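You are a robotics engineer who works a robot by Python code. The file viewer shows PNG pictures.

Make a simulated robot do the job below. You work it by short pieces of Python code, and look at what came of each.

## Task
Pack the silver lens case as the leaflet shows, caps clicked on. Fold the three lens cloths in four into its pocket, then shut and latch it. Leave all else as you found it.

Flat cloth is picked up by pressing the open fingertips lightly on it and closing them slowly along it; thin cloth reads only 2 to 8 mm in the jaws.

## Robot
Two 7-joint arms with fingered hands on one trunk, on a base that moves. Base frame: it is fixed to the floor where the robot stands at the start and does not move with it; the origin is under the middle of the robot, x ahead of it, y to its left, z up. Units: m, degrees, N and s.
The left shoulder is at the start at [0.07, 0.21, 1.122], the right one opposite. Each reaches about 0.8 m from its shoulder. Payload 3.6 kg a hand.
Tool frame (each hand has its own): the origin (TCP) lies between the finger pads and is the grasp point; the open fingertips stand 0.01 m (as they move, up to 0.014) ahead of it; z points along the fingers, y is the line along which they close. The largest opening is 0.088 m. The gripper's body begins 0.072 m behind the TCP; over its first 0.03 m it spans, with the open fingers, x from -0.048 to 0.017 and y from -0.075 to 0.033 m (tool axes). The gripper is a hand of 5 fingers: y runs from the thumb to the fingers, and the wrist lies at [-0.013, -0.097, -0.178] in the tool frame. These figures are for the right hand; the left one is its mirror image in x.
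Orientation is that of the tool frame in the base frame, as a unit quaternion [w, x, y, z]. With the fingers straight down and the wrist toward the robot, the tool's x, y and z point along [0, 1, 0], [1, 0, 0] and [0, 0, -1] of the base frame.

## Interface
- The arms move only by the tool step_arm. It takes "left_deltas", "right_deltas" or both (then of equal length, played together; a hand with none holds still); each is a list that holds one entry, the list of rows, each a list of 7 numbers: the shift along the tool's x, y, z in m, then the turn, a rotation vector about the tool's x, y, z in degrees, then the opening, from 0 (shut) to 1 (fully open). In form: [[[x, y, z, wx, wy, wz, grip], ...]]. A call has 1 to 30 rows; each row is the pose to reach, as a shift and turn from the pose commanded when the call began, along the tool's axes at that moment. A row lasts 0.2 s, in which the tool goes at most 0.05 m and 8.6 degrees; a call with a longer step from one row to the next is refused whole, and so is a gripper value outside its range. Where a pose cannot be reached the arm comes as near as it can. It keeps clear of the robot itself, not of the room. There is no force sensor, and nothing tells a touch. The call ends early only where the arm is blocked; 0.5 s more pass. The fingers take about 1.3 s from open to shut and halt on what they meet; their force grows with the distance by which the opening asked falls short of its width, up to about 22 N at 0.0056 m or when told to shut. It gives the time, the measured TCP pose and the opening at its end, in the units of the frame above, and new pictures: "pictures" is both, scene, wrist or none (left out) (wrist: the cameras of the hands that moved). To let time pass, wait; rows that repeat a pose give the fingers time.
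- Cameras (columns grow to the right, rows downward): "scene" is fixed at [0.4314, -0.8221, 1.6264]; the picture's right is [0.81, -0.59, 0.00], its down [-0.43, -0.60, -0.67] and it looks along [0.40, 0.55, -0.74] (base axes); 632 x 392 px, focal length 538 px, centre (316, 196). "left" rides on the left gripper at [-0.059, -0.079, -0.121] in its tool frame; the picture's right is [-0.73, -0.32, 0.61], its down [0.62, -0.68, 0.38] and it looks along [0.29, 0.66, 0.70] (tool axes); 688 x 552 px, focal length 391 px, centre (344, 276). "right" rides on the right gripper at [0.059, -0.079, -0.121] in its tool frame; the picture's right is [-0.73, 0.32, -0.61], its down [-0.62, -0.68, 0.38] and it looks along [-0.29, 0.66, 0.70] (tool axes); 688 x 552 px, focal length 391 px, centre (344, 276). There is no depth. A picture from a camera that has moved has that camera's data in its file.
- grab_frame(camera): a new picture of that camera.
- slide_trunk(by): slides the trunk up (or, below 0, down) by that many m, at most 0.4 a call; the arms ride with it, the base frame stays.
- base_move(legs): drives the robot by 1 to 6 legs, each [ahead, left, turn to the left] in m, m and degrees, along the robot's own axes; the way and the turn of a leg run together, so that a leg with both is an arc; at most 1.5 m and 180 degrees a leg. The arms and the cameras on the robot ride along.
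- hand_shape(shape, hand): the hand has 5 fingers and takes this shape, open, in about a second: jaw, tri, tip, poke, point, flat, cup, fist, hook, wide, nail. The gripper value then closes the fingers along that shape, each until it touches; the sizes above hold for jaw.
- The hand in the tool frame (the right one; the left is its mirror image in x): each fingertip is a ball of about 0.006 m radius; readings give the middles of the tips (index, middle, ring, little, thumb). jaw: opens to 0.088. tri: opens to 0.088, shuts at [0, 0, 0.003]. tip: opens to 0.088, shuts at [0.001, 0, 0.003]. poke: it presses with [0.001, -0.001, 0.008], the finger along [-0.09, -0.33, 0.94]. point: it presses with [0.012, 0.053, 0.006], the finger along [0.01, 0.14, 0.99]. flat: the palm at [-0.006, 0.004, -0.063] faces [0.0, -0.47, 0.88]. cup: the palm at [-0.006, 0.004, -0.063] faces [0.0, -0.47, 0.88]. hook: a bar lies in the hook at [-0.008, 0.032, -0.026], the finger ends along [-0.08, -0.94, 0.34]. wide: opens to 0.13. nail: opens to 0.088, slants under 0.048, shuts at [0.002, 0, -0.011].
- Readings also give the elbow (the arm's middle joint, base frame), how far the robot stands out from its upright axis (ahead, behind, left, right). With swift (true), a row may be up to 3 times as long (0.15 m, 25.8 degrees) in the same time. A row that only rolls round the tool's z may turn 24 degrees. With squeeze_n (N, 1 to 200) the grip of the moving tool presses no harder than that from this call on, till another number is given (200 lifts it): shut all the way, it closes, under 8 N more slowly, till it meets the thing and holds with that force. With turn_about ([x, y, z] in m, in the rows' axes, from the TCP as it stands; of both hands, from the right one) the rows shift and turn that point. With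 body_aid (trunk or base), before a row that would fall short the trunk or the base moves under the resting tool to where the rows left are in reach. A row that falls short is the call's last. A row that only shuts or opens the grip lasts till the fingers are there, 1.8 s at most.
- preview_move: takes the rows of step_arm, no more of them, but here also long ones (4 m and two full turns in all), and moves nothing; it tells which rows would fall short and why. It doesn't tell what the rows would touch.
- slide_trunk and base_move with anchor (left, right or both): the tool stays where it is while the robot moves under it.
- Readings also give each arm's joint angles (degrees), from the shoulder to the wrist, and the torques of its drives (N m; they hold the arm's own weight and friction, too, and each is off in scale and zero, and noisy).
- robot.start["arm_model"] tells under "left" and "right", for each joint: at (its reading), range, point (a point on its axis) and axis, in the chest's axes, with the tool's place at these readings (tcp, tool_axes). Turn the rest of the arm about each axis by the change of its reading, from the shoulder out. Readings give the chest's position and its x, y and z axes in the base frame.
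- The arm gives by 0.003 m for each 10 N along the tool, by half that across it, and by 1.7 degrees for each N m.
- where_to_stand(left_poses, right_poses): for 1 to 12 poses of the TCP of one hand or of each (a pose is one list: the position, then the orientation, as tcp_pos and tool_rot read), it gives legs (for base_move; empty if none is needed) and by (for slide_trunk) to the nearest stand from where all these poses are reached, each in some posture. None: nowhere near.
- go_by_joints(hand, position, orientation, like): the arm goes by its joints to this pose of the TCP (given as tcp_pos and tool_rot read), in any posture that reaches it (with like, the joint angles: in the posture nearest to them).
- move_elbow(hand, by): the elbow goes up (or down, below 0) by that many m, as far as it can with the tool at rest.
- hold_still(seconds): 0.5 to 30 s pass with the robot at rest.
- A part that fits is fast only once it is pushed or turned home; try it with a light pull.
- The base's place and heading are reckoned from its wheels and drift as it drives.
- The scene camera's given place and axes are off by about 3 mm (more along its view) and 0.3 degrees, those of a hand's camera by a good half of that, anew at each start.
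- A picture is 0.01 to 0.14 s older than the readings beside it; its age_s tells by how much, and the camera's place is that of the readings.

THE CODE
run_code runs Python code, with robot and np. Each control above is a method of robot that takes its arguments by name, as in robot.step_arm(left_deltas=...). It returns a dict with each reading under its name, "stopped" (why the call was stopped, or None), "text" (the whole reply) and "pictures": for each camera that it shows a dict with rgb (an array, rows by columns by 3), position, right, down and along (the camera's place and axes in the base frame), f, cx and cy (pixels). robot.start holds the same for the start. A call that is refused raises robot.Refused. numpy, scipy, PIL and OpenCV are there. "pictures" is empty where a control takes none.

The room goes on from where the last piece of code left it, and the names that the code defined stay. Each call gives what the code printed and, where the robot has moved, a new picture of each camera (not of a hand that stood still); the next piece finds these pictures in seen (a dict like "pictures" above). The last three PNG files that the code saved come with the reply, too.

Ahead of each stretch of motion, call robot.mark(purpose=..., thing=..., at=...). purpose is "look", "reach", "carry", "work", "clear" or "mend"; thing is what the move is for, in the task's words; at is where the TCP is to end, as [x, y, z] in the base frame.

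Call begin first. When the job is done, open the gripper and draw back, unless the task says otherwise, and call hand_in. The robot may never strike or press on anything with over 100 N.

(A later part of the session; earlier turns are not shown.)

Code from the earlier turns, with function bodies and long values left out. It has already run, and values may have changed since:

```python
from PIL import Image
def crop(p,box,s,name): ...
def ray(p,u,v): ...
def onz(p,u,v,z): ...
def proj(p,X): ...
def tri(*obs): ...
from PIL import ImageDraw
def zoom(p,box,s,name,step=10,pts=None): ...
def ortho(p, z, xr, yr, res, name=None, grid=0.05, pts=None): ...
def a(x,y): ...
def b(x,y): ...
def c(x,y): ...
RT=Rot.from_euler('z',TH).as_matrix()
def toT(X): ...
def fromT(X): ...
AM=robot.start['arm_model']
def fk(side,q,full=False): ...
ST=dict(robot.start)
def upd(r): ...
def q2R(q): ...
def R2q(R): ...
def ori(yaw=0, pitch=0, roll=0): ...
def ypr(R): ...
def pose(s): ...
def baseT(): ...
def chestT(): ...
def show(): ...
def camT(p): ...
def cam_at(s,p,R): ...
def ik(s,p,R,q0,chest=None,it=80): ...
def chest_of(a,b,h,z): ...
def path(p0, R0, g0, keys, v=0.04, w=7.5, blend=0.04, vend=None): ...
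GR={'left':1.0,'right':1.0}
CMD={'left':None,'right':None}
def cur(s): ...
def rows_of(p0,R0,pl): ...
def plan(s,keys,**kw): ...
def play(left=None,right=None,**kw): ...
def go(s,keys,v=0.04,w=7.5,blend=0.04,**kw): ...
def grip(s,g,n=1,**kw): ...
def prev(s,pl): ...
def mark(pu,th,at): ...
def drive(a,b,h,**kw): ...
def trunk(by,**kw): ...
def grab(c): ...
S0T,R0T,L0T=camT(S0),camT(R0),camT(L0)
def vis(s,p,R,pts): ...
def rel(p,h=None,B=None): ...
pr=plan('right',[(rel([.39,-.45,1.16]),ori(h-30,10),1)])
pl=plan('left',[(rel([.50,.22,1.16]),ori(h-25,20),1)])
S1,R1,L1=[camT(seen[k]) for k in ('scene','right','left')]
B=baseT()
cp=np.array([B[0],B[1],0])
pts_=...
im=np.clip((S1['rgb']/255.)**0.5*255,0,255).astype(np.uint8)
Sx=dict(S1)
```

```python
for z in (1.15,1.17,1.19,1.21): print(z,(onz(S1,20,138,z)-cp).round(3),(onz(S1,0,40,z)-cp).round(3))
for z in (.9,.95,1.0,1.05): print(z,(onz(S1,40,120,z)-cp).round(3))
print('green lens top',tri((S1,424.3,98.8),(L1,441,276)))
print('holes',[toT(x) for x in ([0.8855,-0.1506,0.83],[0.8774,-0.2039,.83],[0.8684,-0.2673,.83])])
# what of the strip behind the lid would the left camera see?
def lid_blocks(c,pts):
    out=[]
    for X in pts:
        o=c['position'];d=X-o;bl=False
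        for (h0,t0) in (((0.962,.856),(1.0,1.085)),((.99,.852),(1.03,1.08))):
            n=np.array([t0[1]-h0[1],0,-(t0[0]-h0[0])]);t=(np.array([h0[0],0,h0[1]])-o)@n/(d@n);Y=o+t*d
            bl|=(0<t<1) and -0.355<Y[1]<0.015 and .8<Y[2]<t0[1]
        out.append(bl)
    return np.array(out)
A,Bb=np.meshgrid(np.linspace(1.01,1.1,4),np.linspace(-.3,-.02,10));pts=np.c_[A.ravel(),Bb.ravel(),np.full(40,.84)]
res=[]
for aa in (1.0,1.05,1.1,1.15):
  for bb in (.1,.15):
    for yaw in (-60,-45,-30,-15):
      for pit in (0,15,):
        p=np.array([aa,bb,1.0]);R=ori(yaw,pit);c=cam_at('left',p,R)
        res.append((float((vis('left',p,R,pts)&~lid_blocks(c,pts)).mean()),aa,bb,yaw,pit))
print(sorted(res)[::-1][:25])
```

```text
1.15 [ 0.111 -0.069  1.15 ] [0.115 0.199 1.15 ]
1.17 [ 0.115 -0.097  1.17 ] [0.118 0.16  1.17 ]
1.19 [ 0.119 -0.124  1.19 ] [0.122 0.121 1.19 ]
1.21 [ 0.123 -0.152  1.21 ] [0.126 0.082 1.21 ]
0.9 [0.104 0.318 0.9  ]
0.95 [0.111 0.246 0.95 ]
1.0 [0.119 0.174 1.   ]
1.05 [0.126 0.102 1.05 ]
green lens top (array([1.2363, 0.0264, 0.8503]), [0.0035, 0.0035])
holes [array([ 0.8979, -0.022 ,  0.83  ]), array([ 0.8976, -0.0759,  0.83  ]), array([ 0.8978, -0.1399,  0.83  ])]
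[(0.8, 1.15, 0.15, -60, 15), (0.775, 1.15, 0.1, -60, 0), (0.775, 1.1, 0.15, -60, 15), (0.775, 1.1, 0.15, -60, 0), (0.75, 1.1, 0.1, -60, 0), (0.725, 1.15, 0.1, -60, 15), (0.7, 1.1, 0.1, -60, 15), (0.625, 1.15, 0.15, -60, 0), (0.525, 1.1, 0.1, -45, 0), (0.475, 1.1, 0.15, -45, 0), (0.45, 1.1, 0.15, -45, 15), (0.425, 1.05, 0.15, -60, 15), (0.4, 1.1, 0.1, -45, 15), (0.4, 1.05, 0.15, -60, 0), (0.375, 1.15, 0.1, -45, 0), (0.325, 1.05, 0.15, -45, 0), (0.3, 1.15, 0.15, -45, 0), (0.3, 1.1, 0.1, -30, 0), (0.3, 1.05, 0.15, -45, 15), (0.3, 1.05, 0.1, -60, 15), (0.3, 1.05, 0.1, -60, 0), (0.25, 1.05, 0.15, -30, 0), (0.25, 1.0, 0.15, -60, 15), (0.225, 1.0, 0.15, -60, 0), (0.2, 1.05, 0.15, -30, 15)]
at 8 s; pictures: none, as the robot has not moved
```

```python
mark('reach','green lens',[1.07,.2,1.16])
drive(.58,-.025,0);show()
Rr=grab('right');Image.fromarray(Rr['rgb']).save('a.png')
pl=plan('left',[([1.15,.13,1.0],ori(-58,5),.7)])
print(prev('left',pl))
```

```text
left [1.0776 0.1945 1.161 ] ypr [-25.3  19.9  -0.1] open 0.0876 jaw q [133.6, 71.6, -105.1, 119.0, -90.0, 54.5, -151.0] elb [0.745 0.464 1.201]
right [ 0.9645 -0.475   1.1612] ypr [-29.8  10.1  -0.2] open 0.0876 jaw q [35.9, 126.8, -15.1, 123.2, 91.4, -63.5, 55.4] elb [ 0.565 -0.489  1.282]
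base [ 0.5776 -0.025  -0.35  ] chest z 1.1215 t 10.6 stopped None
left hand would fall short: row 4, 5, 6, 7 (row 4: joint 7 at its end (1 is at the shoulder); short by 0.029 m and 6.0 degrees; another posture of the arm reaches the last pose; with body_aid the robot looks for a place from which the rows are in reach)
left fingertips at the last pose, as now bent (base frame): [[1.173, -0.083, 1.002], [1.186, -0.078, 1.001], [1.199, -0.072, 1.004], [1.21, -0.064, 1.02], [1.138, 0.009, 0.994]]
at 11 s; pictures: scene, right, left, a.png
```

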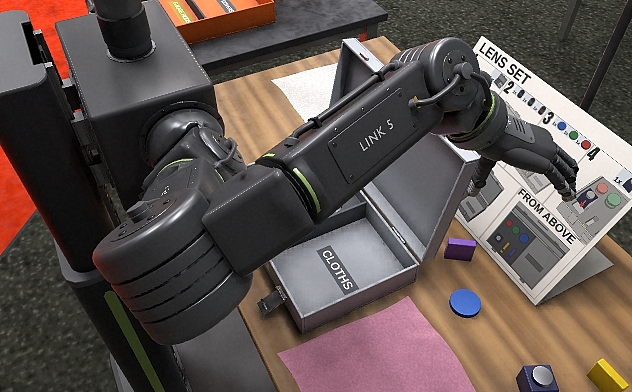

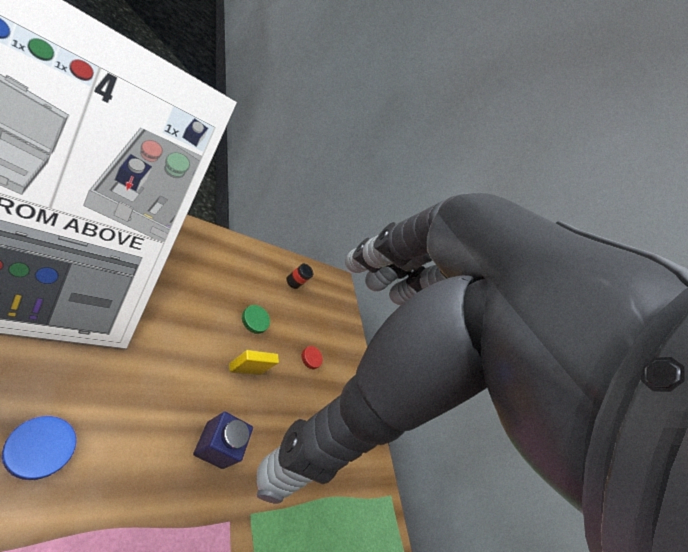

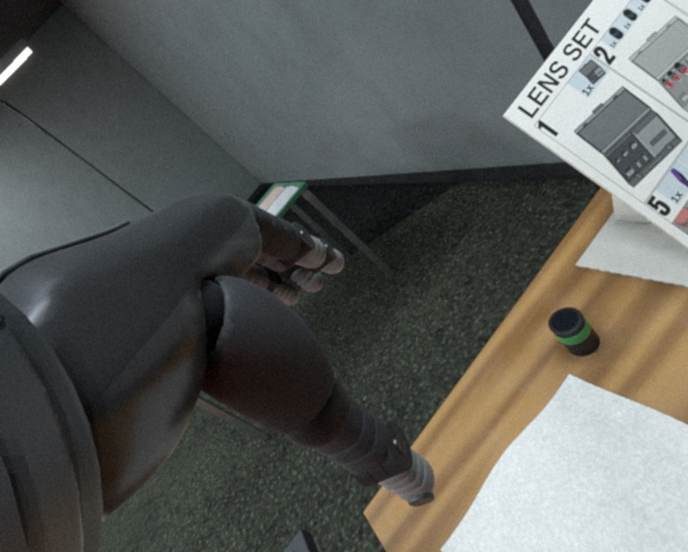

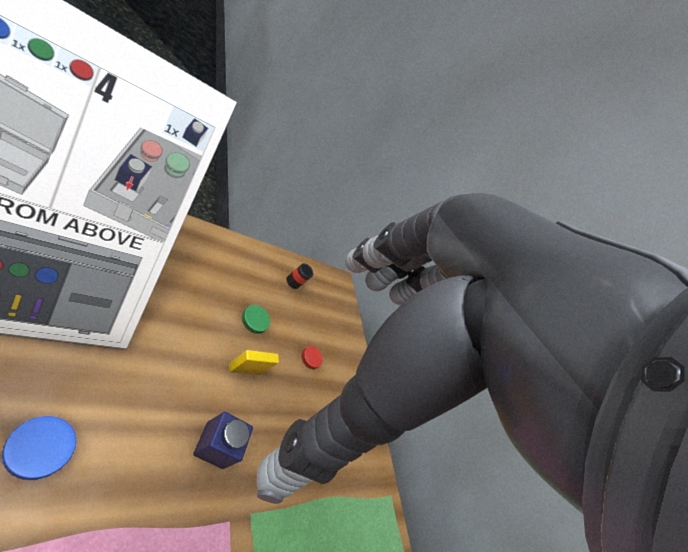

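```python
S2,R2,L2=[camT(seen[k]) for k in ('scene','right','left')]
def margin(s,q):
    rg=np.array(AM[s]['range']); return float(np.minimum(q-rg[:,0],rg[:,1]-q).min())
def sols(s,p,R,chest=None,n=40,seed=0):
    rg=np.array(AM[s]['range']);rs=np.random.RandomState(seed);out=[]
    for i in range(n):
        q0=rg[:,0]+(rg[:,1]-rg[:,0])*(.15+.7*rs.rand(7))
        q,e,pt=ik(s,p,R,q0,chest,it=50)
        if e<1e-3: out.append((round(margin(s,q),1),q.round(0),pt[3].round(3)))
    return sorted(out,key=lambda x:-x[0])
for p,R in (([1.15,.13,1.0],ori(-58,5)),([1.237,.026,.845],ori(-30)),([.898,-.076,.845],ori(-20))):
    print(p)
    for x in sols('left',p,R)[:8]: print('  ',x)
print('green',tri((L1,441,276),(L2,567.5,321)))
print('leaflet TL',tri((L1,388,138),(L2,503,116),(S1,481,36)))
```

```text
[1.15, 0.13, 1.0]
   (14.7, array([ 79.,  48., -65.,  92.,  95., -66., -18.]), array([0.871, 0.394, 1.09 ]))
   (9.1, array([ 72.,  46., -55.,  92., -90.,  72., 162.]), array([0.874, 0.385, 1.065]))
   (6.4, array([-60., 135.,  54.,  92., 133., -39., -33.]), array([0.858, 0.384, 1.224]))
   (4.8, array([ 67.,  43., -47.,  92.,  86., -76., -18.]), array([0.877, 0.376, 1.048]))
   (4.3, array([ 130.,   38., -143.,   92.,  154.,  -33.,  -47.]), array([0.856, 0.359, 1.265]))
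   (3.9, array([-62., 134.,  58.,  92., 129., -41., -31.]), array([0.858, 0.388, 1.215]))
   (2.1, array([ 131.,   37., -145.,   92.,  -22.,   32.,  130.]), array([0.856, 0.354, 1.271]))
   (1.8, array([ 65.,  41., -43.,  92.,  83., -79., -18.]), array([0.879, 0.369, 1.036]))
[1.237, 0.026, 0.845]
   (28.2, array([ 73.,  22., -78.,  67.,  62., -53.,  18.]), array([0.932, 0.269, 1.039]))
   (23.4, array([ 67.,  20., -68.,  67.,  56., -58.,  15.]), array([0.926, 0.263, 1.017]))
   (21.0, array([  98.,   16., -126.,   67.,   95.,  -28.,   26.]), array([0.948, 0.247, 1.146]))
   (20.3, array([  98.,   16., -127.,   67.,   95.,  -27.,   26.]), array([0.948, 0.246, 1.147]))
   (15.8, array([  84.,   22., -100.,   67., -105.,   42., -156.]), array([0.942, 0.27 , 1.087]))
   (15.6, array([ 59.,  15., -51.,  67.,  45., -65.,   8.]), array([0.915, 0.242, 0.98 ]))
   (15.4, array([  83.,   22.,  -98.,   67., -106.,   43., -157.]), array([0.941, 0.27 , 1.084]))
   (15.1, array([ 58.,  15., -49.,  67.,  44., -66.,   7.]), array([0.915, 0.24 , 0.978]))
[0.898, -0.076, 0.845]
   (2.7, array([ 101.,    4., -120.,  134.,   42.,  -78.,  123.]), array([0.952, 0.18 , 1.169]))
   (2.1, array([ 101.,    5., -120.,  134., -138.,   79.,  -58.]), array([0.953, 0.182, 1.165]))
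   (1.3, array([ 100.,    5., -119.,  134., -138.,   80.,  -59.]), array([0.954, 0.185, 1.16 ]))
   (1.2, array([ 100.,    5., -119.,  134., -138.,   80.,  -59.]), array([0.954, 0.185, 1.16 ]))
   (1.2, array([ 100.,    5., -119.,  134.,   42.,  -80.,  121.]), array([0.954, 0.185, 1.16 ]))
   (1.2, array([ 100.,    5., -119.,  134.,   42.,  -80.,  121.]), array([0.954, 0.185, 1.159]))
   (1.1, array([ 100.,    5., -119.,  134.,   42.,  -80.,  121.]), array([0.954, 0.185, 1.159]))
   (1.1, array([  99.,    5., -119.,  134.,   42.,  -80.,  121.]), array([0.954, 0.186, 1.158]))
green (array([1.2442, 0.0223, 0.8402]), [0.0003, 0.0003])
leaflet TL (array([ 1.2635, -0.0741,  1.0655]), [0.0018, 0.0026, 0.0021])
at 11 s; pictures: none, as the robot has not moved
```

```python
def jpath(s,q1,n=11):
    q0=np.array(ST[s+'_joint angles']);cp,cR=chestT()
    for t in np.linspace(0,1,n):
        p,R,pts,_=fk(s,q0+(q1-q0)*t,True);p=cR@p+cp;R=cR@R
        print(round(t,1),'tcp',p.round(3),'cam',cam_at(s,p,R)['position'].round(3),'wrist',(cR@pts[5]+cp).round(3),'elb',(cR@pts[3]+cp).round(3))
q1,e,pt=ik('left',[1.15,.14,1.02],ori(-58,5),[100,50,-100,92,115,-50,-20]);print(q1,e)
jpath('left',q1)
```

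```text
[104.1024  51.146  -98.2079  90.6046 114.3376 -53.4226 -23.5226] 2.587365098804958e-05
0.0 tcp [1.075 0.196 1.162] cam [0.945 0.193 1.248] wrist [0.943 0.273 1.295] elb [0.743 0.465 1.201]
0.1 tcp [1.057 0.13  1.182] cam [0.955 0.178 1.289] wrist [0.96  0.271 1.29 ] elb [0.755 0.461 1.203]
0.2 tcp [1.053 0.09  1.229] cam [0.983 0.188 1.328] wrist [0.977 0.269 1.284] elb [0.767 0.456 1.204]
0.3 tcp [1.073 0.08  1.283] cam [1.027 0.215 1.347] wrist [0.994 0.267 1.277] elb [0.778 0.45  1.203]
0.4 tcp [1.117 0.099 1.32 ] cam [1.076 0.249 1.333] wrist [1.011 0.264 1.268] elb [0.79  0.445 1.202]
0.5 tcp [1.173 0.136 1.322] cam [1.114 0.276 1.289] wrist [1.028 0.261 1.258] elb [0.802 0.438 1.199]
0.6 tcp [1.224 0.173 1.283] cam [1.131 0.286 1.228] wrist [1.044 0.258 1.246] elb [0.814 0.432 1.195]
0.7 tcp [1.253 0.197 1.211] cam [1.123 0.274 1.169] wrist [1.059 0.254 1.234] elb [0.826 0.425 1.191]
0.8 tcp [1.247 0.199 1.128] cam [1.099 0.246 1.13 ] wrist [1.074 0.251 1.22 ] elb [0.837 0.418 1.185]
0.9 tcp [1.21  0.177 1.058] cam [1.071 0.213 1.12 ] wrist [1.088 0.246 1.205] elb [0.848 0.411 1.178]
1.0 tcp [1.15 0.14 1.02] cam [1.053 0.184 1.134] wrist [1.101 0.242 1.189] elb [0.858 0.403 1.17 ]
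at 11 s; pictures: none, as the robot has not moved
```

```python
def gj(s,p,R,like):
    r=upd(robot.go_by_joints(hand=s,position=[float(x) for x in fromT(p)],orientation=R2q(RT@R),like=[float(x) for x in like]));CMD[s]=None
    if r['stopped']: print('STOPPED',r['stopped'])
    return r
mark('reach','lenses behind the lid',[1.15,.14,1.02])
gj('left',[1.15,.14,1.02],ori(-58,5),q1);show()
```

```text
left [1.1493 0.1398 1.0197] ypr [-57.9   4.9  -0.3] open 0.0876 jaw q [100.6, 52.2, -92.9, 91.6, 111.5, -55.7, -22.0] elb [0.859 0.405 1.159]
right [ 0.9654 -0.4753  1.161 ] ypr [-29.8  10.1  -0.2] open 0.0876 jaw q [36.1, 126.9, -15.2, 123.3, 91.4, -63.5, 55.4] elb [ 0.565 -0.488  1.282]
base [ 0.5776 -0.025  -0.35  ] chest z 1.1216 t 14.2 stopped None
at 14 s; pictures: scene, left
```

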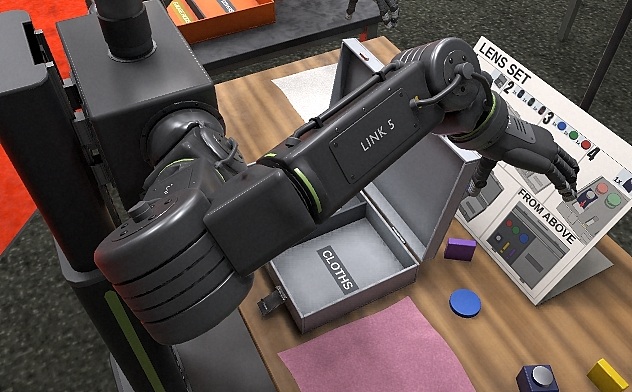

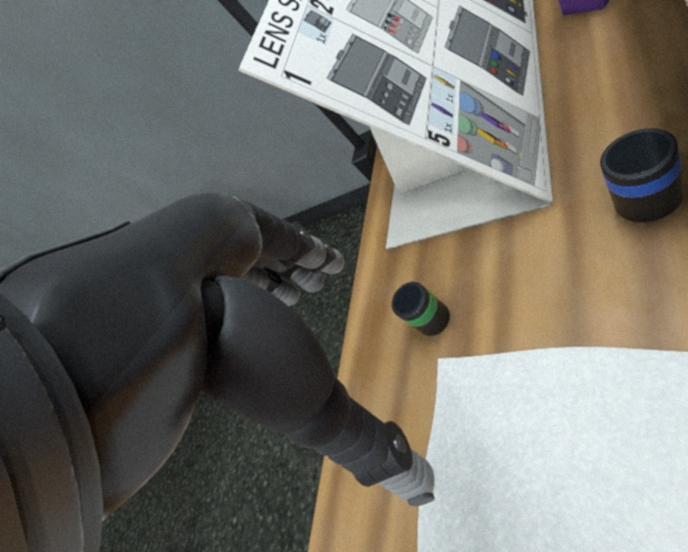

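```python
L3=camT(seen['left'])
zoom(L3,(570,100,688,240),7,'a.png')
zoom(L3,(370,260,470,360),8,'b.png')
im=Image.fromarray(L3['rgb']).crop((230,0,570,220)).rotate(-90,expand=True);im.resize((im.width*4,im.height*4),Image.LANCZOS).save('c.png')
print(onz(L3,647,195,.8),onz(L3,640,152,.85),onz(L3,432,319,.8),onz(L3,410,300,.85))
print(tri((L3,410,300),(L2,567.5,321),(L1,441,276)))
```

```text
[ 1.0499 -0.0614  0.8   ] [ 1.0482 -0.0648  0.85  ] [1.241  0.0254 0.8   ] [1.2369 0.0269 0.85  ]
(array([1.2426, 0.0227, 0.8416]), [0.0005, 0.0005, 0.0006])
at 14 s; pictures: a.png, b.png, c.png
```

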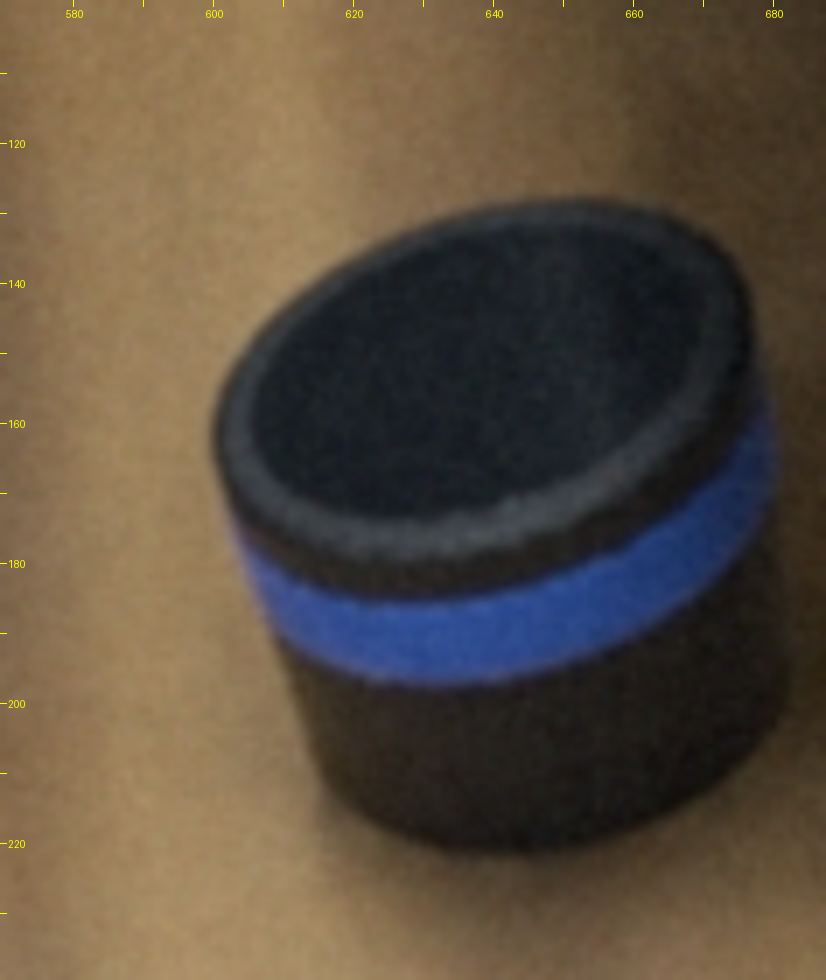

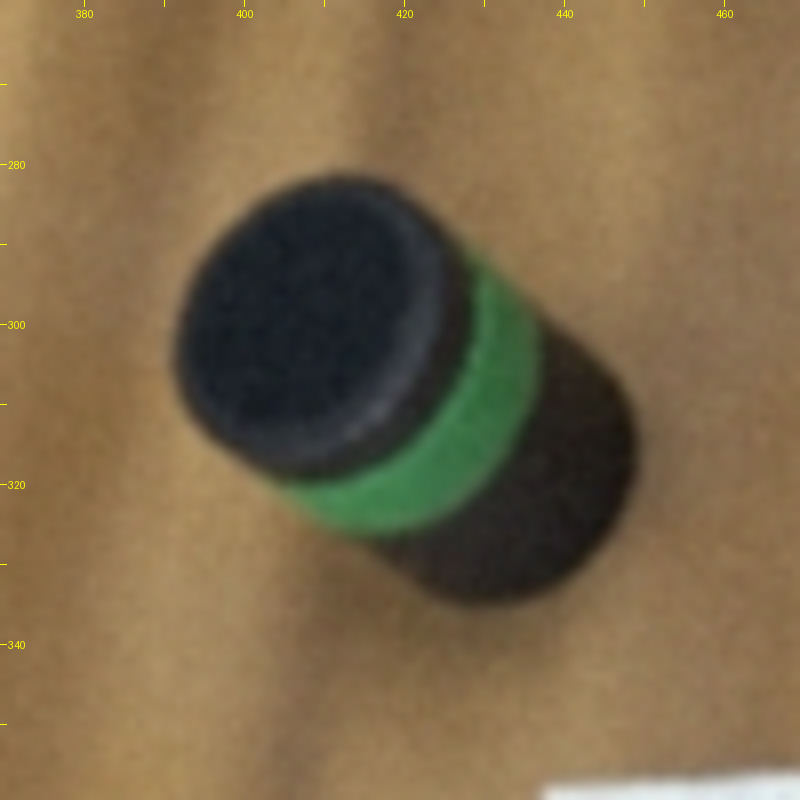

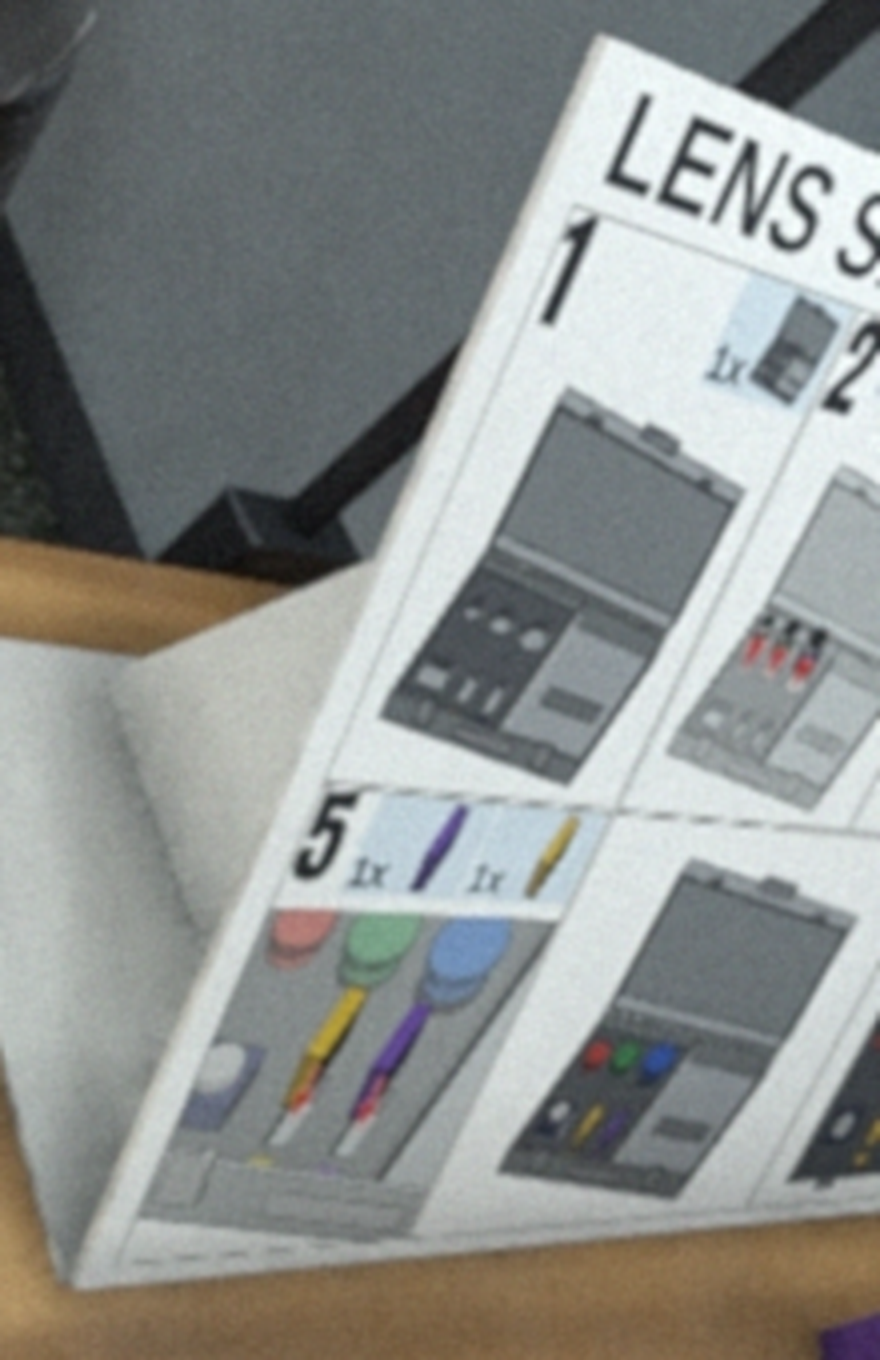

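```python
lib2=r'''
from scipy.optimize import minimize,least_squares
from scipy.ndimage import map_coordinates,gaussian_filter
from scipy.spatial import ConvexHull
def circ(c,r,n=72,R=None):
    t=np.linspace(0,2*np.pi,n,endpoint=False);d=np.c_[np.cos(t),np.sin(t),0*t]*r
    return np.asarray(c)+(d if R is None else d@R.T)
def resamp(poly,n=120):
    q=np.r_[poly,poly[:1]];s=np.r_[0,np.cumsum(np.linalg.norm(np.diff(q,axis=0),axis=1))];t=np.linspace(0,s[-1],n,endpoint=False)
    return np.c_[np.interp(t,s,q[:,0]),np.interp(t,s,q[:,1])]
def hull(p,X,n=120):
    uv=proj(p,X);return resamp(uv[ConvexHull(uv).vertices],n)
def edge_pts(img,C,rng=4,sign=1,thr=0):
    # along the outward normal, where the picture changes most (sign=1: rises outward; 0: either)
    T=np.roll(C,-1,0)-np.roll(C,1,0);N=np.c_[T[:,1],-T[:,0]];N/=np.linalg.norm(N,axis=1)[:,None]
    if ((C-C.mean(0))*N).sum()<0: N=-N
    s=np.arange(-rng,rng+.01,.25);Q=C[:,None]+s[None,:,None]*N[:,None]
    im=img if img.ndim==3 else img[...,None]
    v=np.stack([map_coordinates(im[...,k],[Q[...,1],Q[...,0]],order=1,mode='nearest') for k in range(im.shape[2])],-1)
    g=(v[:,4:]-v[:,:-4]);g=np.linalg.norm(g,axis=2) if sign==0 else sign*g.sum(2)
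    k=g.argmax(1);gm=g.max(1);w=np.clip(g-.7*gm[:,None],0,None)*(np.abs(np.arange(g.shape[1])[None]-k[:,None])<=4)
    off=(w*s[2:-2]).sum(1)/(w.sum(1)+1e-9)
    ok=(gm>thr)&(k>0)&(k<g.shape[1]-1)
    return (C+off[:,None]*N)[ok]
def pdist(E,C):
    A=C;D=np.roll(C,-1,0)-C;t=np.clip(((E[:,None]-A)*D).sum(2)/((D*D).sum(1)+1e-12),0,1)
    V=E[:,None]-(A+t[...,None]*D);d=np.linalg.norm(V,axis=2);k=d.argmin(1);i=np.arange(len(E))
    return d[i,k]*np.sign(V[i,k,0]*D[k,1]-V[i,k,1]*D[k,0])
def fit_shape(cams,model,x0,sign=1,thr=15,rngs=(6,3,2),feat=None,use=None):
    x=np.array(x0,float)
    ims=[gaussian_filter((feat(c['rgb'].astype(float)) if feat else c['rgb'].astype(float)),(.6,.6,0)) for c in cams]
    for rg in rngs:
        E=[edge_pts(im,hull(c,model(x)),rg,sign,thr) for c,im in zip(cams,ims)]
        if use: E=[e[use(c,e)] for c,e in zip(cams,E)]
        f=lambda y:np.concatenate([pdist(e,hull(c,model(y),200)) for c,e in zip(cams,E)])
        r=least_squares(f,x,loss='soft_l1',f_scale=.4,diff_step=None,x_scale=1e-3);x=r.x
    return x,float(np.median(np.abs(r.fun))),len(r.fun)
def cyl(a,b,r,z0,z1): return np.r_[circ([a,b,z0],r),circ([a,b,z1],r)]
def overlay(p,Xs,name,s=6,pad=25,gam=1):
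    Cs=[hull(p,X) for X in Xs];al=np.concatenate(Cs)
    box=[int(max(0,al[:,0].min()-pad)),int(max(0,al[:,1].min()-pad)),int(min(p['rgb'].shape[1],al[:,0].max()+pad)),int(min(p['rgb'].shape[0],al[:,1].max()+pad))]
    s=min(s,1100/max(box[2]-box[0],box[3]-box[1]))
    im=Image.fromarray(((p['rgb']/255.)**gam*255).astype(np.uint8)).crop(box);im=im.resize((int(im.width*s),int(im.height*s)),Image.BICUBIC);d=ImageDraw.Draw(im)
    for C in Cs:
        for u,v in C: x=(u-box[0]+.5)*s;y=(v-box[1]+.5)*s;d.ellipse([x-1,y-1,x+1,y+1],fill=(0,255,0))
    im.save(name);print(name,'box',box,'scale',round(s,3))
def seg(a,b,r0,r1,n=5): return [np.r_[np.array(a)+(np.array(b)-np.array(a))*t,r0+(r1-r0)*t] for t in np.linspace(0,1,n)]
def hand_spheres(s,op,shape='jaw'):
    h=op/2+.006;S={}
    f=[]
    for i,(x,z) in enumerate(((.005,.003),(-.009,.003),(-.023,0),(-.036,-.014))):
        y=h if (shape=='jaw' or i<2) else .05
        mid=(x*1.15+.002,.022+.6*y,-.04)
        f+=seg((x,y,z),mid,.0065,.009)+seg(mid,(x*1.15+.002,.02,-.08),.009,.012)
    S['fingers']=f
    S['thumb']=seg((0,-h,.003),(0,-.02-.55*h,-.045),.0065,.011)+seg((0,-.02-.55*h,-.045),(0,-.05,-.095),.011,.02)
    S['palm']=sum([seg((x,.012,-.085),(x,-.05,-.12),.02,.024) for x in (-.028,-.002)],[])
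    w=np.array([-.013,-.097,-.178]);ax=np.array([0,.5716,.8205])
    S['wrist']=seg(w+.085*ax,w+.03*ax,.036,.042,3)+[np.r_[w,.06]]
    c=np.array([.059,-.079,-.121]);al=np.array([-.29,.66,.7]);rt=np.array([-.73,.32,-.61]);dn=np.array([-.62,-.68,.38])
    S['cam']=[np.r_[c-.011*al+i*.011*rt+j*.011*dn,.0145] for i in (-1,1) for j in (-1,1)]+seg(c-.02*al,w+.05*ax,.01,.01)
    S={k:np.array(v) for k,v in S.items()}
    if s=='left':
        for v in S.values(): v[:,0]*=-1
    return S
def box(c,h,R=np.eye(3)): return (np.array(c,float),np.array(h,float),R)
def slab(p0,p1,th,b0,b1):
    d=np.array([p1[0]-p0[0],0,p1[1]-p0[1]]);L=np.linalg.norm(d);d/=L;n=np.array([d[2],0,-d[0]])
    return box(np.array([p0[0],(b0+b1)/2,p0[1]])+d*L/2+n*th/2,[th/2,abs(b1-b0)/2,L/2],np.c_[n,[0,1,0],d])
def bdist(bx,X):
    c,h,R=bx;q=np.abs((X-c)@R)-h
    return np.linalg.norm(np.maximum(q,0),axis=1)+np.minimum(q.max(1),0)
def clear(s,p,R,op,obs,shape='jaw',top=4):
    out=[]
    for k,S in hand_spheres(s,op,shape).items():
        X=S[:,:3]@R.T+np.asarray(p)
        for n,b in obs.items(): out.append((round(float((bdist(b,X)-S[:,3]).min()),4),k,n))
    return sorted(out)[:top]
'''
open('lib2.py','w').write(lib2);exec(lib2)
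xb,e,n=fit_shape([L3],lambda x:cyl(x[0],x[1],x[2],.8,x[3]),[1.049,-.063,.023,.848],thr=8);print(xb,e,n)
overlay(L3,[cyl(xb[0],xb[1],xb[2],.8,xb[3]),circ([xb[0],xb[1],xb[3]],xb[2])],'a.png',gam=.6)
xg,e,n=fit_shape([L3,L2,L1],lambda x:cyl(x[0],x[1],x[2],x[4],x[3]),[1.242,.023,.018,.843,.8],thr=8);print(xg,e,n)
overlay(L3,[cyl(xg[0],xg[1],xg[2],xg[4],xg[3]),circ([xg[0],xg[1],xg[3]],xg[2])],'b.png',gam=.6)
xr,e,n=fit_shape([R1,R2],lambda x:cyl(x[0],x[1],x[2],.8,x[3]),[1.28,-.755,.015,.843],thr=8);print(xr,e,n)
print('lid outer top',tri((S0T,353.5,38),(L1,443.5,168)), tri((S0T,342.5,40),(L1,448,170)))
zoom(L1,(420,130,688,380),4,'c.png')
```

```text
[ 1.0506 -0.0581  0.0226  0.8576] 0.15207860500126788 115
a.png box [574, 102, 688, 246] scale 6
[1.2379 0.0272 0.0181 0.853  0.8044] 0.33127927350513425 339
b.png box [366, 256, 474, 360] scale 6
[ 1.283  -0.7562  0.0144  0.8402] 0.17579253002512138 240
lid outer top (array([1.0265, 0.0137, 1.0792]), [0.0002, 0.0002]) (array([1.0077, 0.0201, 1.0803]), [0.0035, 0.0035])
at 14 s; pictures: a.png, b.png, c.png
```

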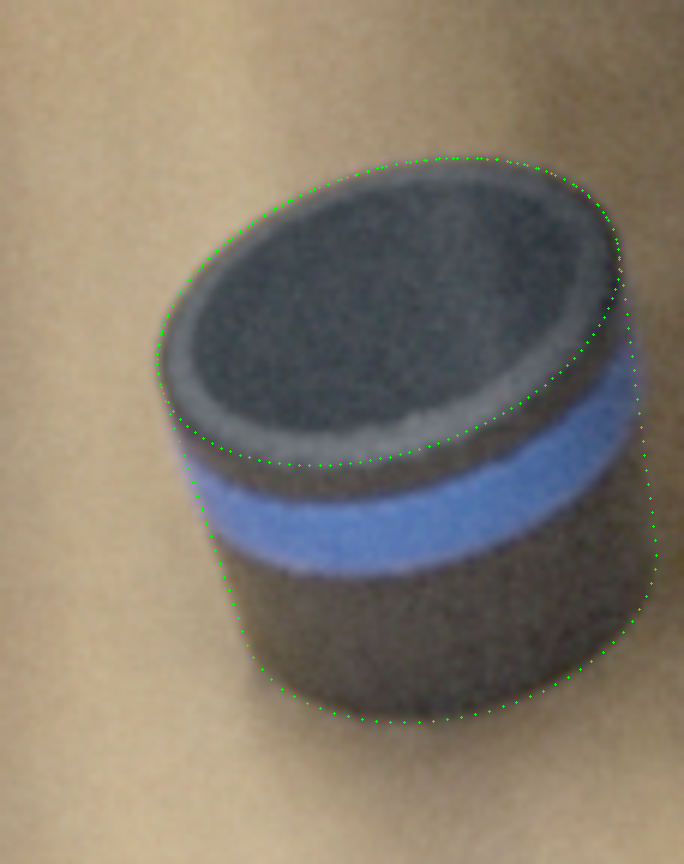

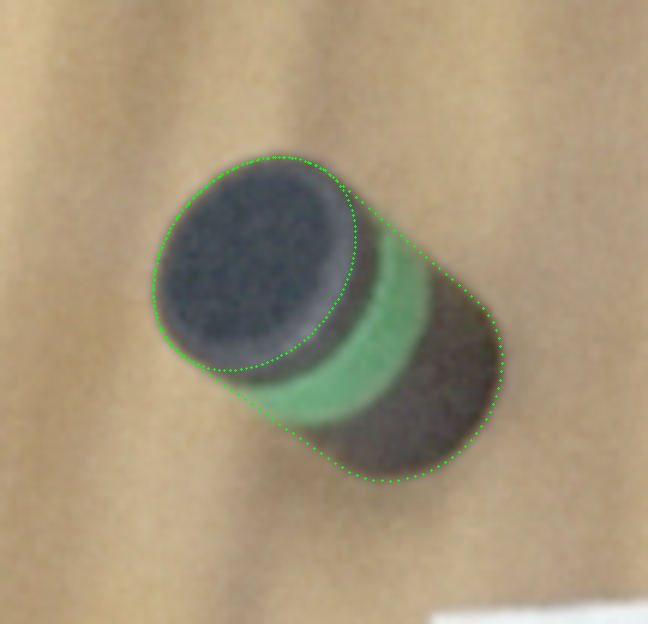

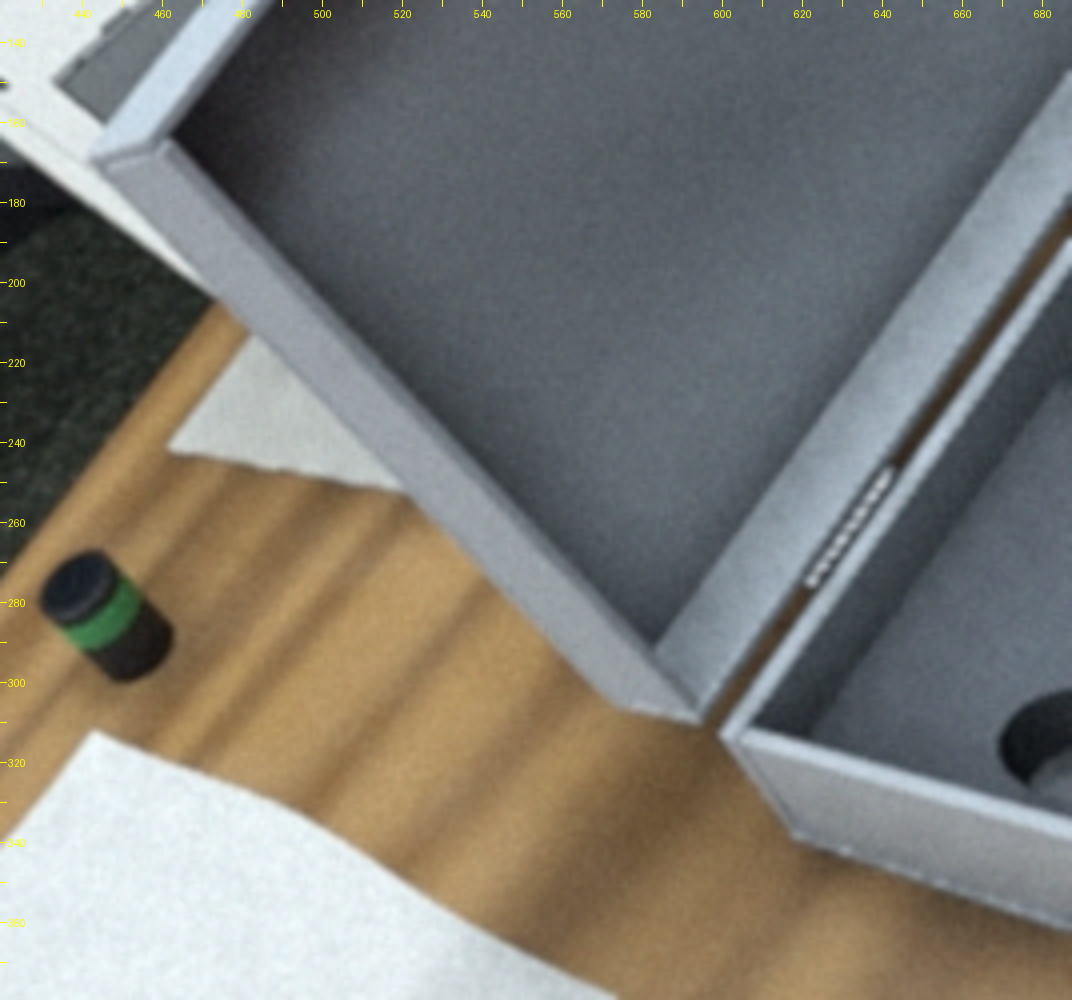

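```python
OBS={'lid':slab((.962,.856),(1.0015,1.083),.027,-.355,.015),'leaflet':slab((1.115,.8),(1.2635,1.066),.006,-.496,-.074),
 'table':box([1.0,-.265,.78],[.346,.64,.02]),'caseL':box([.844,.013,.827],[.115,.002,.027]),'caseB':box([.957,-.17,.827],[.002,.185,.027]),
 'caseF':box([.732,-.17,.827],[.002,.185,.027]),'caseR':box([.844,-.352,.827],[.115,.002,.027]),'foam':box([.844,-.083,.815],[.113,.096,.015]),'div':box([.844,-.183,.823],[.113,.003,.024])}
res=[]
for yaw in (-125,-115,-105,-95,-85):
  for pit in (0,8,15):
    for roll in (0,-8,-15,-22):
        R=ori(yaw,pit,roll);p=np.array([1.0506,-.058,.848])-R[:,0]*.002
        c=clear('left',p,R,.062,OBS,'tri',2)
        res.append((c[0][0],yaw,pit,roll,c))
for r in sorted(res)[::-1][:25]: print(r)
print(ori(-90,0,-15))
```

```text
(0.0343, -105, 8, -22, [(0.0343, 'thumb', 'table'), (0.0368, 'cam', 'lid')])
(0.0326, -115, 0, -22, [(0.0326, 'fingers', 'lid'), (0.0336, 'fingers', 'table')])
(0.0322, -115, 8, -22, [(0.0322, 'fingers', 'lid'), (0.0343, 'thumb', 'table')])
(0.03, -95, 15, -22, [(0.03, 'thumb', 'table'), (0.0384, 'cam', 'lid')])
(0.03, -105, 15, -22, [(0.03, 'thumb', 'table'), (0.0372, 'fingers', 'lid')])
(0.03, -115, 15, -22, [(0.03, 'thumb', 'table'), (0.0318, 'fingers', 'lid')])
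(0.0296, -95, 15, -15, [(0.0296, 'thumb', 'table'), (0.033, 'cam', 'lid')])
(0.0296, -105, 15, -15, [(0.0296, 'thumb', 'table'), (0.0366, 'fingers', 'lid')])
(0.0296, -115, 15, -15, [(0.0296, 'thumb', 'table'), (0.0314, 'fingers', 'lid')])
(0.0296, -115, 8, -15, [(0.0296, 'fingers', 'lid'), (0.034, 'thumb', 'table')])
(0.0293, -105, 15, -8, [(0.0293, 'thumb', 'table'), (0.0318, 'fingers', 'lid')])
(0.0287, -105, 8, -15, [(0.0287, 'cam', 'lid'), (0.034, 'thumb', 'table')])
(0.0276, -85, 15, -22, [(0.0276, 'cam', 'lid'), (0.03, 'thumb', 'table')])
(0.0273, -95, 15, -8, [(0.0273, 'cam', 'lid'), (0.0293, 'thumb', 'table')])
(0.0269, -115, 15, -8, [(0.0269, 'fingers', 'lid'), (0.0293, 'thumb', 'table')])
(0.0266, -105, 15, 0, [(0.0266, 'fingers', 'lid'), (0.029, 'thumb', 'table')])
(0.0265, -125, 15, -15, [(0.0265, 'fingers', 'lid'), (0.0296, 'thumb', 'table')])
(0.0261, -95, 15, 0, [(0.0261, 'fingers', 'lid'), (0.0264, 'cam', 'lid')])
(0.0252, -125, 15, -22, [(0.0252, 'wrist', 'leaflet'), (0.0269, 'palm', 'leaflet')])
(0.0251, -115, 8, -8, [(0.0251, 'fingers', 'lid'), (0.0337, 'thumb', 'table')])
(0.0239, -125, 8, -15, [(0.0239, 'fingers', 'lid'), (0.034, 'thumb', 'table')])
(0.0237, -115, 0, -15, [(0.0237, 'cam', 'lid'), (0.028, 'fingers', 'lid')])
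(0.0233, -95, 8, -22, [(0.0233, 'cam', 'lid'), (0.0343, 'thumb', 'table')])
(0.0225, -105, 8, -8, [(0.0225, 'cam', 'lid'), (0.0311, 'fingers', 'lid')])
(0.0225, -125, 15, -8, [(0.0225, 'fingers', 'lid'), (0.0293, 'thumb', 'table')])
[[ 0.9659  0.     -0.2588]
 [ 0.     -1.     -0.    ]
 [-0.2588  0.     -0.9659]]
at 14 s; pictures: none, as the robot has not moved
```

```python
def shape(s,sh):
    r=upd(robot.hand_shape(shape=sh,hand=s));GR[s]=1.0;return r
Rb=ori(-105,8,-12)
pb=np.array([1.0506,-.058,.847])-Rb[:,0]*.002
pre=pb+np.array([.012,.03,.055])
pl=plan('left',[([1.11,.06,.94],ori(-92,8,-10),.85),(pre,Rb,.75)])
print(prev('left',pl+path(pre,Rb,.75,[(pb+[0,0,.03],),(pb,)])))
for p,R,g in pl+path(pre,Rb,.75,[(pb+[0,0,.03],),(pb,)],v=.015): print(p.round(3),clear('left',p,R,g*.088,OBS,'tri',2))
q=ST['left_joint angles']
for P_,R_,g in pl+[(pb,Rb,0)]: q,e,pt=ik('left',P_,R_,q)
print(q,e,pt[3])
```

```text
every row is in reach
left fingertips at the last pose, as now bent (base frame): [[1.007, -0.25, 0.853], [1.019, -0.257, 0.849], [1.032, -0.262, 0.849], [1.048, -0.265, 0.862], [1.051, -0.162, 0.839]]
[1.145 0.132 1.012] [(0.1428, 'fingers', 'lid'), (0.1491, 'palm', 'lid')]
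[1.137 0.115 0.995] [(0.1274, 'fingers', 'lid'), (0.1337, 'palm', 'lid')]
[1.129 0.099 0.979] [(0.1137, 'fingers', 'lid'), (0.1203, 'palm', 'lid')]
[1.121 0.083 0.963] [(0.1009, 'fingers', 'lid'), (0.1091, 'palm', 'lid')]
[1.113 0.066 0.949] [(0.0884, 'fingers', 'lid'), (0.0974, 'fingers', 'leaflet')]
[1.099 0.041 0.933] [(0.0744, 'fingers', 'lid'), (0.0782, 'fingers', 'leaflet')]
[1.081 0.009 0.918] [(0.0565, 'fingers', 'lid'), (0.0635, 'palm', 'lid')]
[ 1.068 -0.015  0.908] [(0.0428, 'fingers', 'lid'), (0.0522, 'palm', 'lid')]
[ 1.061 -0.027  0.902] [(0.036, 'fingers', 'lid'), (0.0466, 'palm', 'lid')]
[ 1.059 -0.032  0.899] [(0.0348, 'fingers', 'lid'), (0.0454, 'palm', 'lid')]
[ 1.055 -0.041  0.891] [(0.0325, 'fingers', 'lid'), (0.0388, 'cam', 'lid')]
[ 1.052 -0.05   0.883] [(0.0305, 'fingers', 'lid'), (0.0308, 'cam', 'lid')]
[ 1.05  -0.055  0.874] [(0.026, 'cam', 'lid'), (0.0298, 'fingers', 'lid')]
[ 1.049 -0.057  0.862] [(0.0255, 'cam', 'lid'), (0.0311, 'fingers', 'lid')]
[ 1.049 -0.057  0.852] [(0.0266, 'cam', 'lid'), (0.0328, 'fingers', 'lid')]
[ 1.049 -0.057  0.847] [(0.027, 'cam', 'lid'), (0.0326, 'thumb', 'table')]
[ 77.4064  20.8067 -92.0859  74.4757 126.1399 -64.3657 -61.4327] 7.019776857341356e-05 [0.9391 0.2637 1.0557]
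at 14 s; pictures: scene
```

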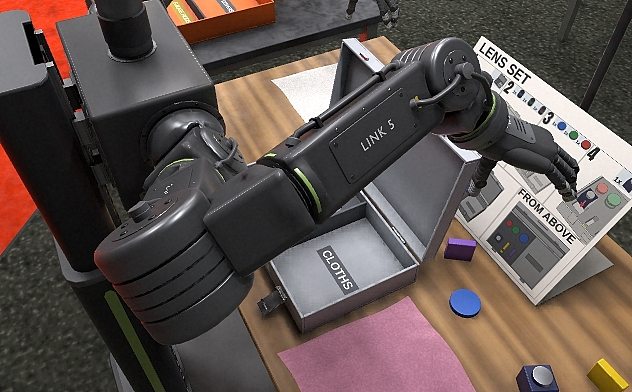

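```python
mark('reach','blue lens',pb)
shape('left','tri');print(ST['left_fingertips'])
pl=plan('left',[([1.11,.06,.94],ori(-92,8,-10),.85),(pre,Rb,.75)])
play(left=pl);show();print(ST['left_fingertips'])
```

```text
[[-0.0067, 0.0489, 0.0019], [0.0063, 0.0504, 0.0025], [0.0208, -0.0057, -0.0446], [0.0308, -0.0087, -0.0458], [-0.0002, -0.05, 0.0018]]
left [ 1.0614 -0.0276  0.9022] ypr [-105.     7.9  -11.6] open 0.0644 tri q [82.5, 25.9, -89.5, 77.8, 128.4, -69.6, -59.6] elb [0.936 0.288 1.084]
right [ 0.9655 -0.476   1.1604] ypr [-29.8  10.   -0.2] open 0.0876 jaw q [36.2, 126.9, -15.3, 123.3, 91.4, -63.5, 55.4] elb [ 0.565 -0.488  1.282]
base [ 0.5776 -0.025  -0.35  ] chest z 1.1218 t 18.4 stopped None
[[-0.0075, 0.0379, 0.0039], [0.0073, 0.0391, 0.003], [0.0211, -0.0054, -0.0479], [0.0309, -0.0071, -0.053], [-0.0002, -0.0399, 0.0022]]
at 18 s; pictures: scene, left
```

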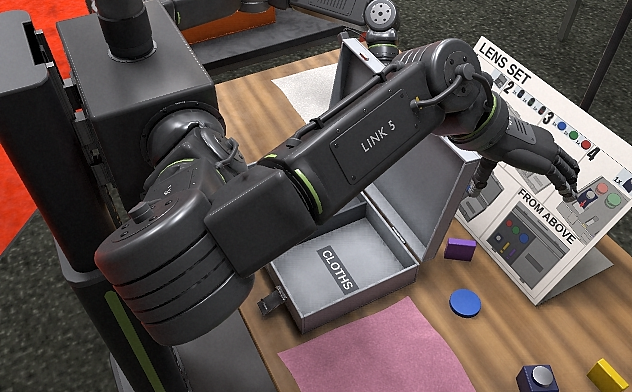

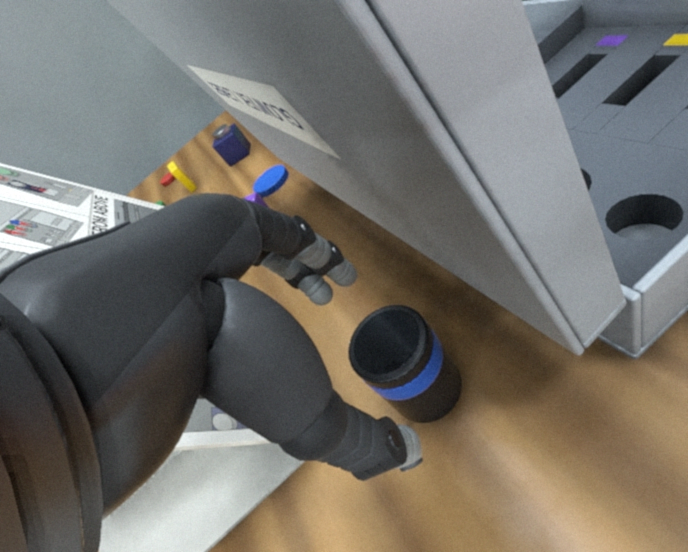

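```python
L4=camT(seen['left'])
def tipsT(s):
    p,R=pose(s); return np.array(ST[s+'_fingertips'])@R.T+p
x,e,n=fit_shape([L4],lambda x:cyl(x[0],x[1],x[2],.8,x[3]),xb,thr=8,rngs=(10,5,3));print(x,e,n)
x2,e,n=fit_shape([L4,L3],lambda x:cyl(x[0],x[1],x[2],x[4],x[3]),np.r_[x,.8],thr=8);print(x2,e,n)
def sph(c,r,cam):
    d=c-cam['position'];d/=np.linalg.norm(d);u=np.cross(d,[0,0,1.]);u/=np.linalg.norm(u);return circ(c,r,36,np.c_[u,np.cross(d,u),d])
overlay(L4,[cyl(x[0],x[1],x[2],.8,x[3]),circ([x[0],x[1],x[3]],x[2])]+[sph(t,.006,L4) for t in tipsT('left')[[0,1,4]]],'a.png',gam=.6)
```

```text
[ 1.0488 -0.0588  0.0227  0.8573] 0.14755701855759043 109
[ 1.0498 -0.0596  0.0219  0.8569  0.7967] 0.33698000866015665 164
a.png box [282, 239, 486, 499] scale 4.231
at 18 s; pictures: a.png
```

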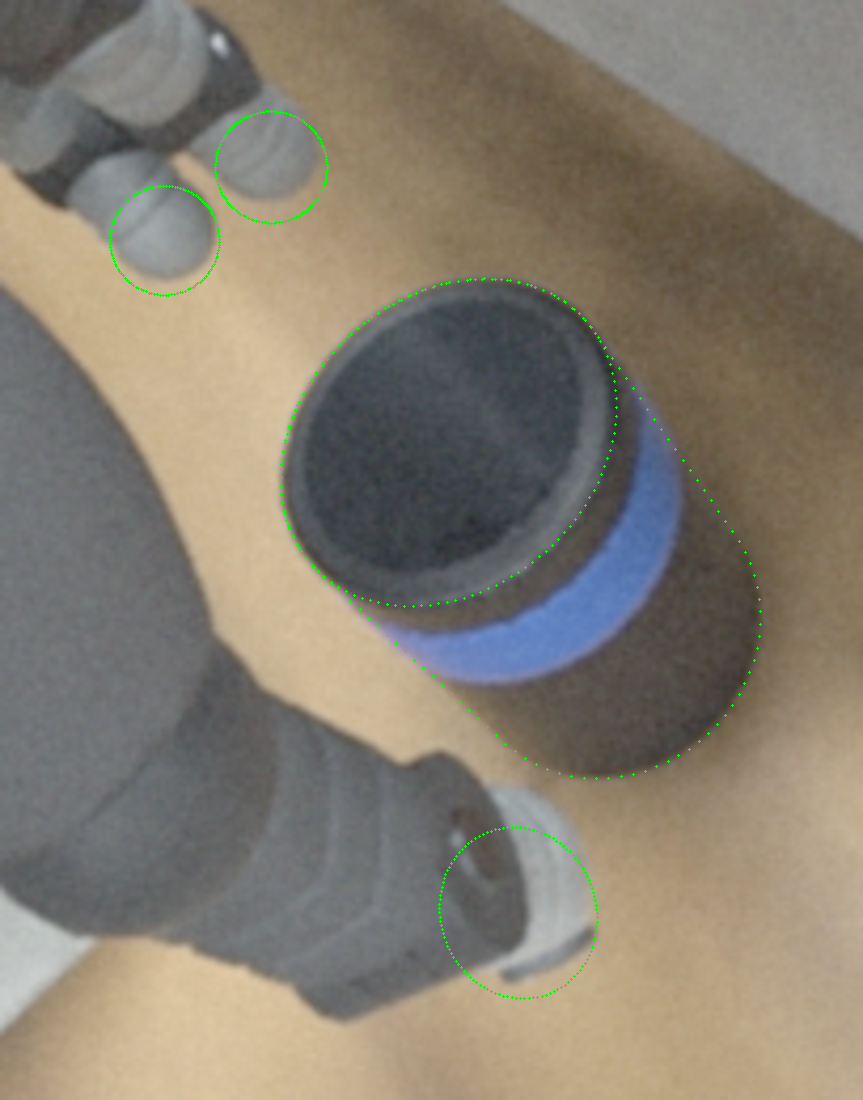

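```python
cb=np.array([1.049,-.059,.8445]);pb=cb-Rb[:,2]*.003
mark('reach','blue lens',pb)
go('left',[(pb+[0,0,.03],Rb,.72),(pb,Rb,.72)],v=.02,blend=.012)
grip('left',0,squeeze_n=14);show();print(ST['left_fingertips'])
L5=grab('left');Image.fromarray(L5['rgb']).save('a.png')
mark('carry','blue lens',[.898,-.14,.85])
go('left',[(pb+[0,0,.015],),(pb+[.012,.03,.04],)],v=.02);show()
```

```text
left [ 1.0506 -0.058   0.8471] ypr [-105.     7.7  -11.8] open 0.0368 tri q [77.7, 21.2, -92.2, 75.3, 125.8, -64.0, -61.1] elb [0.94  0.265 1.057]
right [ 0.9655 -0.476   1.1605] ypr [-29.8  10.   -0.2] open 0.0876 jaw q [36.1, 126.9, -15.1, 123.2, 91.5, -63.5, 55.3] elb [ 0.565 -0.488  1.282]
base [ 0.5776 -0.025  -0.35  ] chest z 1.1211 t 21.9 stopped None
[[-0.0079, 0.0232, 0.0037], [0.0068, 0.0217, 0.0033], [0.0205, -0.0061, -0.051], [0.0295, -0.0076, -0.056], [0.0002, -0.0297, 0.003]]
left [ 1.0628 -0.0283  0.8869] ypr [-104.9    7.8  -11.8] open 0.0357 tri q [80.6, 25.3, -89.2, 76.5, 127.2, -69.4, -60.6] elb [0.936 0.285 1.074]
right [ 0.9657 -0.476   1.1605] ypr [-29.8  10.   -0.2] open 0.0876 jaw q [36.1, 126.9, -15.2, 123.2, 91.5, -63.5, 55.3] elb [ 0.565 -0.488  1.282]
base [ 0.5776 -0.025  -0.35  ] chest z 1.1211 t 23.4 stopped None
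at 23 s; pictures: scene, left, a.png
```

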